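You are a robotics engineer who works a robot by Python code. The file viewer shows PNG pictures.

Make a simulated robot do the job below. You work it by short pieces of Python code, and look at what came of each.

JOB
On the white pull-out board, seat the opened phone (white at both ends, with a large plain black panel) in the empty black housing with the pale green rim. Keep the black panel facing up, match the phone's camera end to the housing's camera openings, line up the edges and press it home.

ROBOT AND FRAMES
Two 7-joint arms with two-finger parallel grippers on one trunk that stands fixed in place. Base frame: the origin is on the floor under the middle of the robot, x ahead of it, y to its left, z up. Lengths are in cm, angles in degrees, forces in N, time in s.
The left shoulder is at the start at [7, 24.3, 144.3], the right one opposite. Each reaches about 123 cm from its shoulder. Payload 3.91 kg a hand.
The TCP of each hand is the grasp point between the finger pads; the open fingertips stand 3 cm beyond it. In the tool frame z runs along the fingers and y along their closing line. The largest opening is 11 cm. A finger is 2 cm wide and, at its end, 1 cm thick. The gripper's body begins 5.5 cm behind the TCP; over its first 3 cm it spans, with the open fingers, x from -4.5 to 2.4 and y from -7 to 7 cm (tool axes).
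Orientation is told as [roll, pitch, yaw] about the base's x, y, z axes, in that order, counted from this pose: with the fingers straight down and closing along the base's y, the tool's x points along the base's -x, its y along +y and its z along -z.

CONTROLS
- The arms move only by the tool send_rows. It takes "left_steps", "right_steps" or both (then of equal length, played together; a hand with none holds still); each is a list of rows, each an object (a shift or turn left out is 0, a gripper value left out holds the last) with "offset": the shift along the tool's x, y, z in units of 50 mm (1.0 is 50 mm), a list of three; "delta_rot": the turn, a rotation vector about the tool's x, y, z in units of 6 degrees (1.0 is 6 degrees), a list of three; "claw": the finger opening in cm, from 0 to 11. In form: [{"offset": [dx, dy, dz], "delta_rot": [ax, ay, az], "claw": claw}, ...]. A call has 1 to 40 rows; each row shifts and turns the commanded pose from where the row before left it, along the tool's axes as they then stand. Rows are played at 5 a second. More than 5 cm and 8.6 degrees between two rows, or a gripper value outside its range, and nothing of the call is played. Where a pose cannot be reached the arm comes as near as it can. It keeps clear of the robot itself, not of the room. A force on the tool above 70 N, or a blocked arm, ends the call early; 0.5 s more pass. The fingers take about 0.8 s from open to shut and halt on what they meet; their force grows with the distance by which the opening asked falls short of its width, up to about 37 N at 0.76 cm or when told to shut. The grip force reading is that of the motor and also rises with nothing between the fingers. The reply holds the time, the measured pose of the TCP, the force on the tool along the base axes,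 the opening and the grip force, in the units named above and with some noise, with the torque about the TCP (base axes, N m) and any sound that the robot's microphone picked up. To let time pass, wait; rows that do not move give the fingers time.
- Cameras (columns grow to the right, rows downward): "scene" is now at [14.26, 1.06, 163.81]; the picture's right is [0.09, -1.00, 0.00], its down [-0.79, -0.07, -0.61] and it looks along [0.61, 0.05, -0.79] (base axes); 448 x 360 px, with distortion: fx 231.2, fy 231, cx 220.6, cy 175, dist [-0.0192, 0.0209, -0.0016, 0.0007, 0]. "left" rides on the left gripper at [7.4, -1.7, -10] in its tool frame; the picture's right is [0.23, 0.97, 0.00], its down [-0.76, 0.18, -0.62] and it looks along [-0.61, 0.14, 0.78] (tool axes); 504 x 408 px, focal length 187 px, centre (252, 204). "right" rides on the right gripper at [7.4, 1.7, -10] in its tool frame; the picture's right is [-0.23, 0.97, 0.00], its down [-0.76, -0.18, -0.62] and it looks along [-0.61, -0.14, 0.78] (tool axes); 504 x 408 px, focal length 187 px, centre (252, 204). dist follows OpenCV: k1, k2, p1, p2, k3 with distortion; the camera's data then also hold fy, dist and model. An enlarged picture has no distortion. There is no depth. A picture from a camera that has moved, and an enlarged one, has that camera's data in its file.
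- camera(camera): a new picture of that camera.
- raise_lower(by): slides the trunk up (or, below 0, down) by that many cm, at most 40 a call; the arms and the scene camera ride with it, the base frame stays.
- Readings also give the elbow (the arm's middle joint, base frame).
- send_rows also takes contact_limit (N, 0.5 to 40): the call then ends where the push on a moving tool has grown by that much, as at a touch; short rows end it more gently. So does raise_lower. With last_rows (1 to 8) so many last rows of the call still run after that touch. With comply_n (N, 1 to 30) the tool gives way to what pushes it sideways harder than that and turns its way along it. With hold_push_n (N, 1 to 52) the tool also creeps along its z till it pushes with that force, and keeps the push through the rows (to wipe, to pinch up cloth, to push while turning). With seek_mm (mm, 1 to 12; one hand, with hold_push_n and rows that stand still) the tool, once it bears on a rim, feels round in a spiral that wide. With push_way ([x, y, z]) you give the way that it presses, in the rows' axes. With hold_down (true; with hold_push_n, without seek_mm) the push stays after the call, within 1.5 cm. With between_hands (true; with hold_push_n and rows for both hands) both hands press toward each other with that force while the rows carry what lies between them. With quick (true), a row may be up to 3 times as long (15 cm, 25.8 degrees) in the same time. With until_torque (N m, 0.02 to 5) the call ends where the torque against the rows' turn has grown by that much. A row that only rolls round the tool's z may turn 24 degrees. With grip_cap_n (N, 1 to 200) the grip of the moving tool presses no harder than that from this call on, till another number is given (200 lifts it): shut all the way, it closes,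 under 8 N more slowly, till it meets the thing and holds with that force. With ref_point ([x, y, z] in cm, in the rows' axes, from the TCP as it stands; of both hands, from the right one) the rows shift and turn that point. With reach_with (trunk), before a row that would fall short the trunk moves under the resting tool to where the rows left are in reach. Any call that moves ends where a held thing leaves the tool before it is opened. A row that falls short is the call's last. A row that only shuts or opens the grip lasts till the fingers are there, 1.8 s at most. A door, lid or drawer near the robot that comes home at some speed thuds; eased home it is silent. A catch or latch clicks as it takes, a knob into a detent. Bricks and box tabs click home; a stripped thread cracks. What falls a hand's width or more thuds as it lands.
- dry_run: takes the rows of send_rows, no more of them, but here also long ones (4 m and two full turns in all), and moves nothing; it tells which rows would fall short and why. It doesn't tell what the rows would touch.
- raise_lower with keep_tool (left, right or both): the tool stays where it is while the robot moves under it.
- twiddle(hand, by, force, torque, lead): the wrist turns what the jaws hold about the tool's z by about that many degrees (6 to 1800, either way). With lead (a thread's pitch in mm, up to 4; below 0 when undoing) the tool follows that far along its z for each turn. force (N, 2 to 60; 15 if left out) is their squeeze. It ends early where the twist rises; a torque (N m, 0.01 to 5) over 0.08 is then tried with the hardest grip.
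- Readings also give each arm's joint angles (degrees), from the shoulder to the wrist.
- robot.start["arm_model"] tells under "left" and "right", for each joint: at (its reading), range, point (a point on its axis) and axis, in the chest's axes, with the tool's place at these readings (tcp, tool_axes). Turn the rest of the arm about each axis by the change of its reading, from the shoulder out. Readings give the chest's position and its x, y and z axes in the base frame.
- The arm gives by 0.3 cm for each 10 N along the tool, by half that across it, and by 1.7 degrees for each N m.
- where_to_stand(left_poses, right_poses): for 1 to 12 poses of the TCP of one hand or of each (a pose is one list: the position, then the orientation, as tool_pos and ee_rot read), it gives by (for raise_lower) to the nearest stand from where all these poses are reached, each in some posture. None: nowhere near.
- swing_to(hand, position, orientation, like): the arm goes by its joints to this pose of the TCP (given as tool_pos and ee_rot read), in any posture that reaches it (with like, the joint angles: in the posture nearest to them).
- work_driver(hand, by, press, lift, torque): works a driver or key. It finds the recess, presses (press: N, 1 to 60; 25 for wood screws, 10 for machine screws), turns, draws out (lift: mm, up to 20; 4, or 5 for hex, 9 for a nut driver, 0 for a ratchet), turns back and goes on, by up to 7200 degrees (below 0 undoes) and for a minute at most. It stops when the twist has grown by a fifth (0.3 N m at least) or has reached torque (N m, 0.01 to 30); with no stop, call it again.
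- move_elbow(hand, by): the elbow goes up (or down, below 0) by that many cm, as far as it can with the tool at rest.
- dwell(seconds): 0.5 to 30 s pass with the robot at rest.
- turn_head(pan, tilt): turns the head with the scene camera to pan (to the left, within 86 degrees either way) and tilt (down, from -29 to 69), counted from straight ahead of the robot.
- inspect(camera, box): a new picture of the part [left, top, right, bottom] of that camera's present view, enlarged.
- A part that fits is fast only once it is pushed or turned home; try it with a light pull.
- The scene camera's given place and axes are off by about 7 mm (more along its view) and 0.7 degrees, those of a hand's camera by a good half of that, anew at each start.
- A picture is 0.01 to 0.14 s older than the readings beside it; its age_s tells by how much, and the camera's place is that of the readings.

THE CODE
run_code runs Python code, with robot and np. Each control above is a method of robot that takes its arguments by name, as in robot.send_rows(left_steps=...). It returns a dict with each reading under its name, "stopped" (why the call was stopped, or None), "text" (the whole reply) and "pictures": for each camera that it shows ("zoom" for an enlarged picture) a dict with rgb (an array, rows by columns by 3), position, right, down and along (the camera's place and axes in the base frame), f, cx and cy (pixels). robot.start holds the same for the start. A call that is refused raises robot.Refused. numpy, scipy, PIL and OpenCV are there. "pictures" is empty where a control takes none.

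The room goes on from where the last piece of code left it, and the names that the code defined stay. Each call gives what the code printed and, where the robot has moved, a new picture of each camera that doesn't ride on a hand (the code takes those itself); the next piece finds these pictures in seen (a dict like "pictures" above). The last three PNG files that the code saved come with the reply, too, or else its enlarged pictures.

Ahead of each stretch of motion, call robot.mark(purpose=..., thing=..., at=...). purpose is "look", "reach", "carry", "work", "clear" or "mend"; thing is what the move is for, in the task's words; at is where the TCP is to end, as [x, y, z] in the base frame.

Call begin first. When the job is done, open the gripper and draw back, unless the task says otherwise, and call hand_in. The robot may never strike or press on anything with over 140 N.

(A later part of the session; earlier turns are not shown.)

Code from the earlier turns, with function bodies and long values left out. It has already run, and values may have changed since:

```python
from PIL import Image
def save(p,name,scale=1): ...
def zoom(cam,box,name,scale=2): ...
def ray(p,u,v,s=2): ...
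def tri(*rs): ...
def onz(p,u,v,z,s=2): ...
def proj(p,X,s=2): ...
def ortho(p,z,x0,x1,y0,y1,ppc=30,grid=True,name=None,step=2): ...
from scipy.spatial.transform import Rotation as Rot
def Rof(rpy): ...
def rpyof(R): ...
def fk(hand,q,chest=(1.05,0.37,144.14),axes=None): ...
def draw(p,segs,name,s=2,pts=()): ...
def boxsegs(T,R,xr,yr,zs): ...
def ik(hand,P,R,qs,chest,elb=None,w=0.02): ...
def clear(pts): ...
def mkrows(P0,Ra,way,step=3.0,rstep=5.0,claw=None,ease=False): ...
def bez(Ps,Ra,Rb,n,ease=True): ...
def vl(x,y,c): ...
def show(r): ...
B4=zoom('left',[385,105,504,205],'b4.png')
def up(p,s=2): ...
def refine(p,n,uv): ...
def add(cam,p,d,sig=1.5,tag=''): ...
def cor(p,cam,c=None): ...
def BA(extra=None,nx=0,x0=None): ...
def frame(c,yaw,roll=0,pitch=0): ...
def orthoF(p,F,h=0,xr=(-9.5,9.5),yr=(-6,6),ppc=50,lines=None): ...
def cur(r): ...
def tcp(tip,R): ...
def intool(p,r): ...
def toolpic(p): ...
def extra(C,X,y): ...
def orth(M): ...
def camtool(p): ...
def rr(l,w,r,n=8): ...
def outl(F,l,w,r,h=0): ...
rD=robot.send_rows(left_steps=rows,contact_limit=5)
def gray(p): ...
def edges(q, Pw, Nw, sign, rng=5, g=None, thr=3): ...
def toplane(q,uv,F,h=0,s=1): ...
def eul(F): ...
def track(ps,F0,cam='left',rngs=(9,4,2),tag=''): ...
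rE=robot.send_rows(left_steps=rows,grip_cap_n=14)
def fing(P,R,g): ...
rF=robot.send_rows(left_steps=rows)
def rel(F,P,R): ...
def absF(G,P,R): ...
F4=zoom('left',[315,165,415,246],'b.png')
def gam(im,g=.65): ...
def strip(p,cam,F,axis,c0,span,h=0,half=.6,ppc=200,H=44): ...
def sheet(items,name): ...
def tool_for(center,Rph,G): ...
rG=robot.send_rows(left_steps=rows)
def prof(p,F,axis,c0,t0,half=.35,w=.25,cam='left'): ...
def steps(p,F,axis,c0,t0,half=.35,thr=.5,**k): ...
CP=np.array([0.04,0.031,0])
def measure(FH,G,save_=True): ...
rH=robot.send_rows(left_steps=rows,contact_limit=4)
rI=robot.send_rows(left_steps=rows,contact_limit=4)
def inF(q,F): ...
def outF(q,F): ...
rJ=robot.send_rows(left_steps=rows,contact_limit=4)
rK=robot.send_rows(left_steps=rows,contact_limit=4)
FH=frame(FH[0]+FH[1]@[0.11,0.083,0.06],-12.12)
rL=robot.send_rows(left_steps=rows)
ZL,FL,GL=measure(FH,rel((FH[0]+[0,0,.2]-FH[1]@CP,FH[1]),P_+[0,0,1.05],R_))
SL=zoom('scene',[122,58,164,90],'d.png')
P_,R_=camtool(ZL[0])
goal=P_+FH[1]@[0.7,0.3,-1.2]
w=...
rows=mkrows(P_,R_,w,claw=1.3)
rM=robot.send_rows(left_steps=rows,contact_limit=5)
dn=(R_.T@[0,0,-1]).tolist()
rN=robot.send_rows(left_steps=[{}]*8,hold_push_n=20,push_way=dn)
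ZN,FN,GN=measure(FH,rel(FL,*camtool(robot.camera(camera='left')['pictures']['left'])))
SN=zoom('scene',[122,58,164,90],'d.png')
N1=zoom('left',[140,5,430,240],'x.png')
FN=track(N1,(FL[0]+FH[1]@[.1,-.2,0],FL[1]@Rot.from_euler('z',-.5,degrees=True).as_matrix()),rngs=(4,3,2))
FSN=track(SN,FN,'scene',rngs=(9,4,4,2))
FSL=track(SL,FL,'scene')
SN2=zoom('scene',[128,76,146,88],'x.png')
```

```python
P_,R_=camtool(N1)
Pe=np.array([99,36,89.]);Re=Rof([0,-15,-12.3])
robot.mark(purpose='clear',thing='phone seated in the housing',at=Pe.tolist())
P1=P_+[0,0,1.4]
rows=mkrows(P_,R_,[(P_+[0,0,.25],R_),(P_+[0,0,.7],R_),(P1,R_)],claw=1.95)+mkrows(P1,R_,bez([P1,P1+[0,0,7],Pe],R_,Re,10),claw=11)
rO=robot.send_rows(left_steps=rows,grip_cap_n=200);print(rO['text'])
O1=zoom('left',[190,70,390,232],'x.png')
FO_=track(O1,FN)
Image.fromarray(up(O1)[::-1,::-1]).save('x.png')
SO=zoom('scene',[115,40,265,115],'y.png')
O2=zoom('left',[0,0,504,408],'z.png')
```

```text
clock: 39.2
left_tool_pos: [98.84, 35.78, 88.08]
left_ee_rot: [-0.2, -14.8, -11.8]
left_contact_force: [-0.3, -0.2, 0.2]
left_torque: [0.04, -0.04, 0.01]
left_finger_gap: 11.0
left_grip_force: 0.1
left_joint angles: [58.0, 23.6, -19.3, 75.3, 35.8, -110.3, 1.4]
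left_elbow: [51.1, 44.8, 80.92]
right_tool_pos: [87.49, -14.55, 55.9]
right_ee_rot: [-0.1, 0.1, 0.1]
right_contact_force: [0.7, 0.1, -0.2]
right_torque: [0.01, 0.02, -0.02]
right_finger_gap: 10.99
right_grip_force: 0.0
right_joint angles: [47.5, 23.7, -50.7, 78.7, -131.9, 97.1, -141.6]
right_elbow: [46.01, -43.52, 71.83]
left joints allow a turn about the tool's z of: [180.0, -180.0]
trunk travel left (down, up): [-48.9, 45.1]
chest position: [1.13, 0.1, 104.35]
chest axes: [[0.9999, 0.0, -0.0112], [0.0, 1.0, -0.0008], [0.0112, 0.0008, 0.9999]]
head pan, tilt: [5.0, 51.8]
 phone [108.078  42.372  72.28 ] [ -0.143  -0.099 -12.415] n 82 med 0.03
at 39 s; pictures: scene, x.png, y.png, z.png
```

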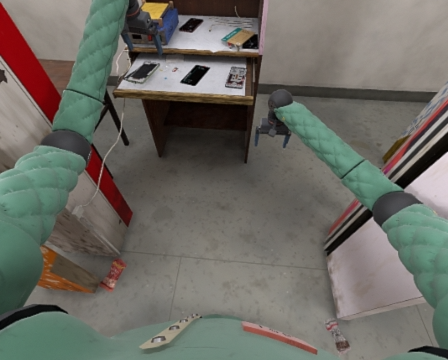

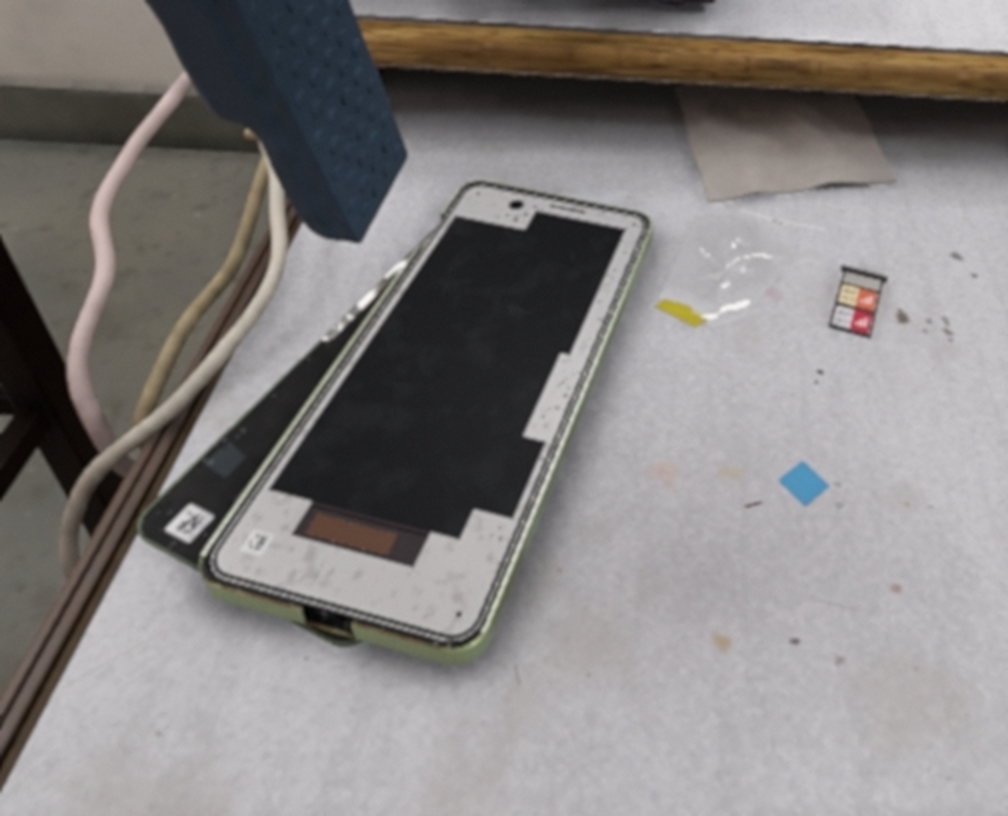

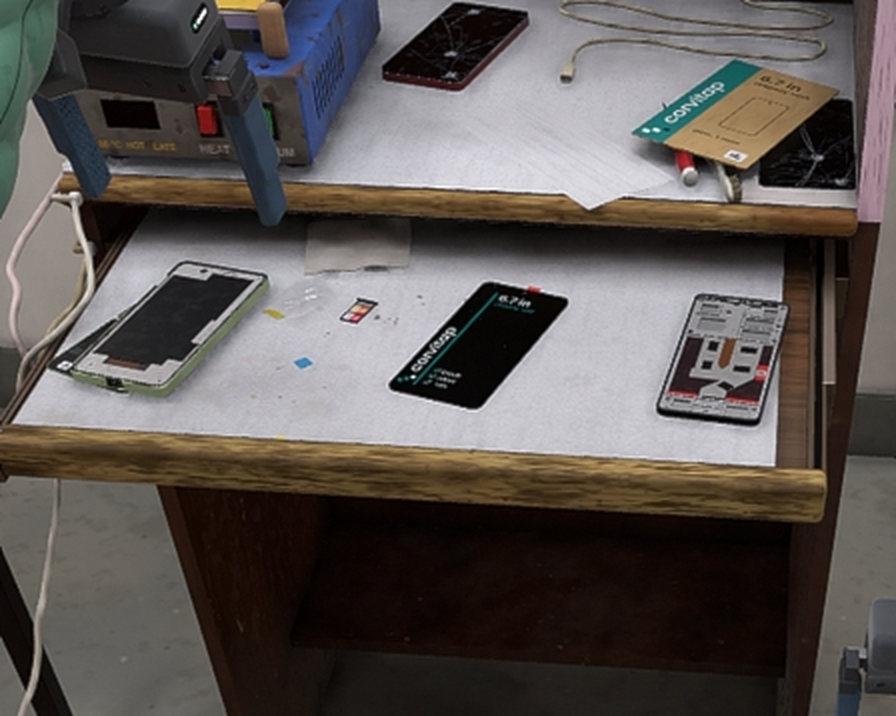

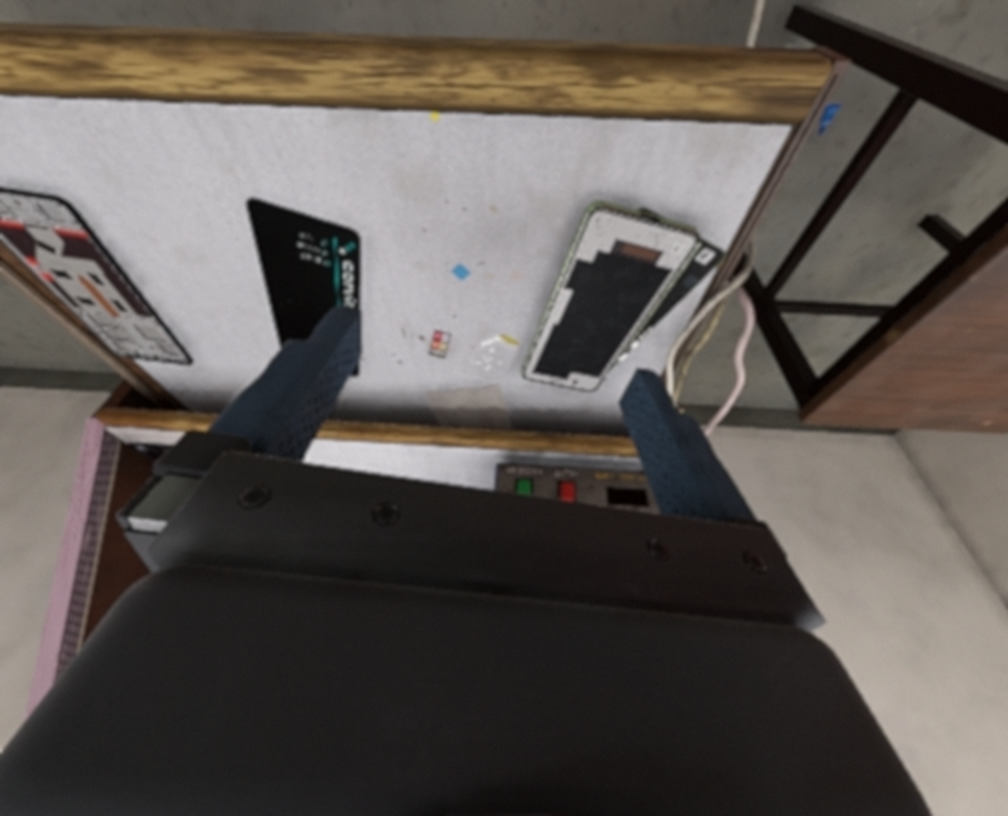

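```python
SZ=zoom('scene',[122,58,164,90],'a.png')
FZ=track(SZ,(FSL[0]+FO_[0]-FL[0],FO_[1]),'scene',rngs=(9,4,4,2))
F_=(FZ[0]+FZ[1]@(CP+[0,0,.1]),FZ[1])
print('N',steps(SZ,F_,'x',-8.2,-2,.3,thr=.6,w=.5,cam='scene'),'F',steps(SZ,F_,'x',8.2,-2.3,.3,thr=.6,w=.4,cam='scene'))
print('R',[steps(SZ,F_,'y',-3.75,t,.25,thr=.6,w=.5,cam='scene') for t in(-6,6.5)],'L',steps(SZ,F_,'y',3.75,-5.5,.25,thr=.6,w=.5,cam='scene'))
O3=zoom('left',[245,95,375,200],'b.png');Image.fromarray(up(O3)[::-1,::-1]).save('b.png')
```

```text
phone [107.496  42.199  72.638] [ -0.012  -0.156 -12.124] n 82 med 0.1
N [(-8.32, -2.5), (-8.212, 0.7), (-8.028, 3.7)] F [(7.916, -0.7), (8.084, 3.3)]
R [[(-3.912, 1.6), (-3.788, -4.0), (-3.656, -1.4), (-3.56, 4.8)], [(-3.932, -0.9), (-3.804, -2.0), (-3.716, 0.7), (-3.652, -1.2), (-3.556, 5.0)]] L [(3.516, -2.2), (3.628, 4.4), (3.744, -4.6)]
at 39 s; pictures: a.png, b.png
```

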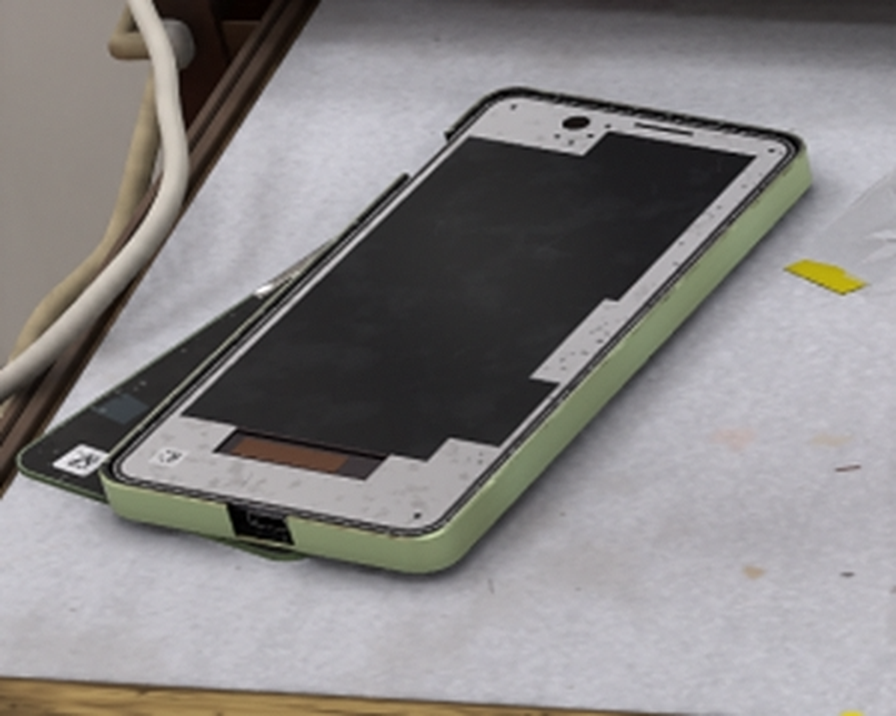

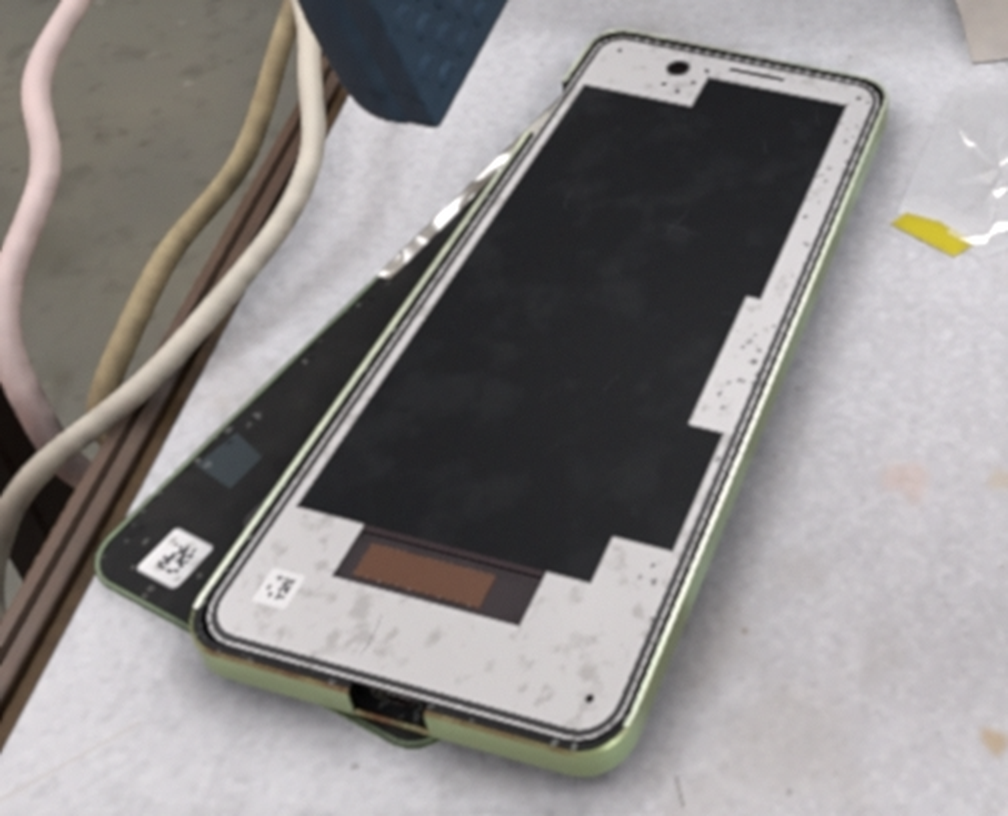

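Request:
hand_in()

```text
Handed in.
```

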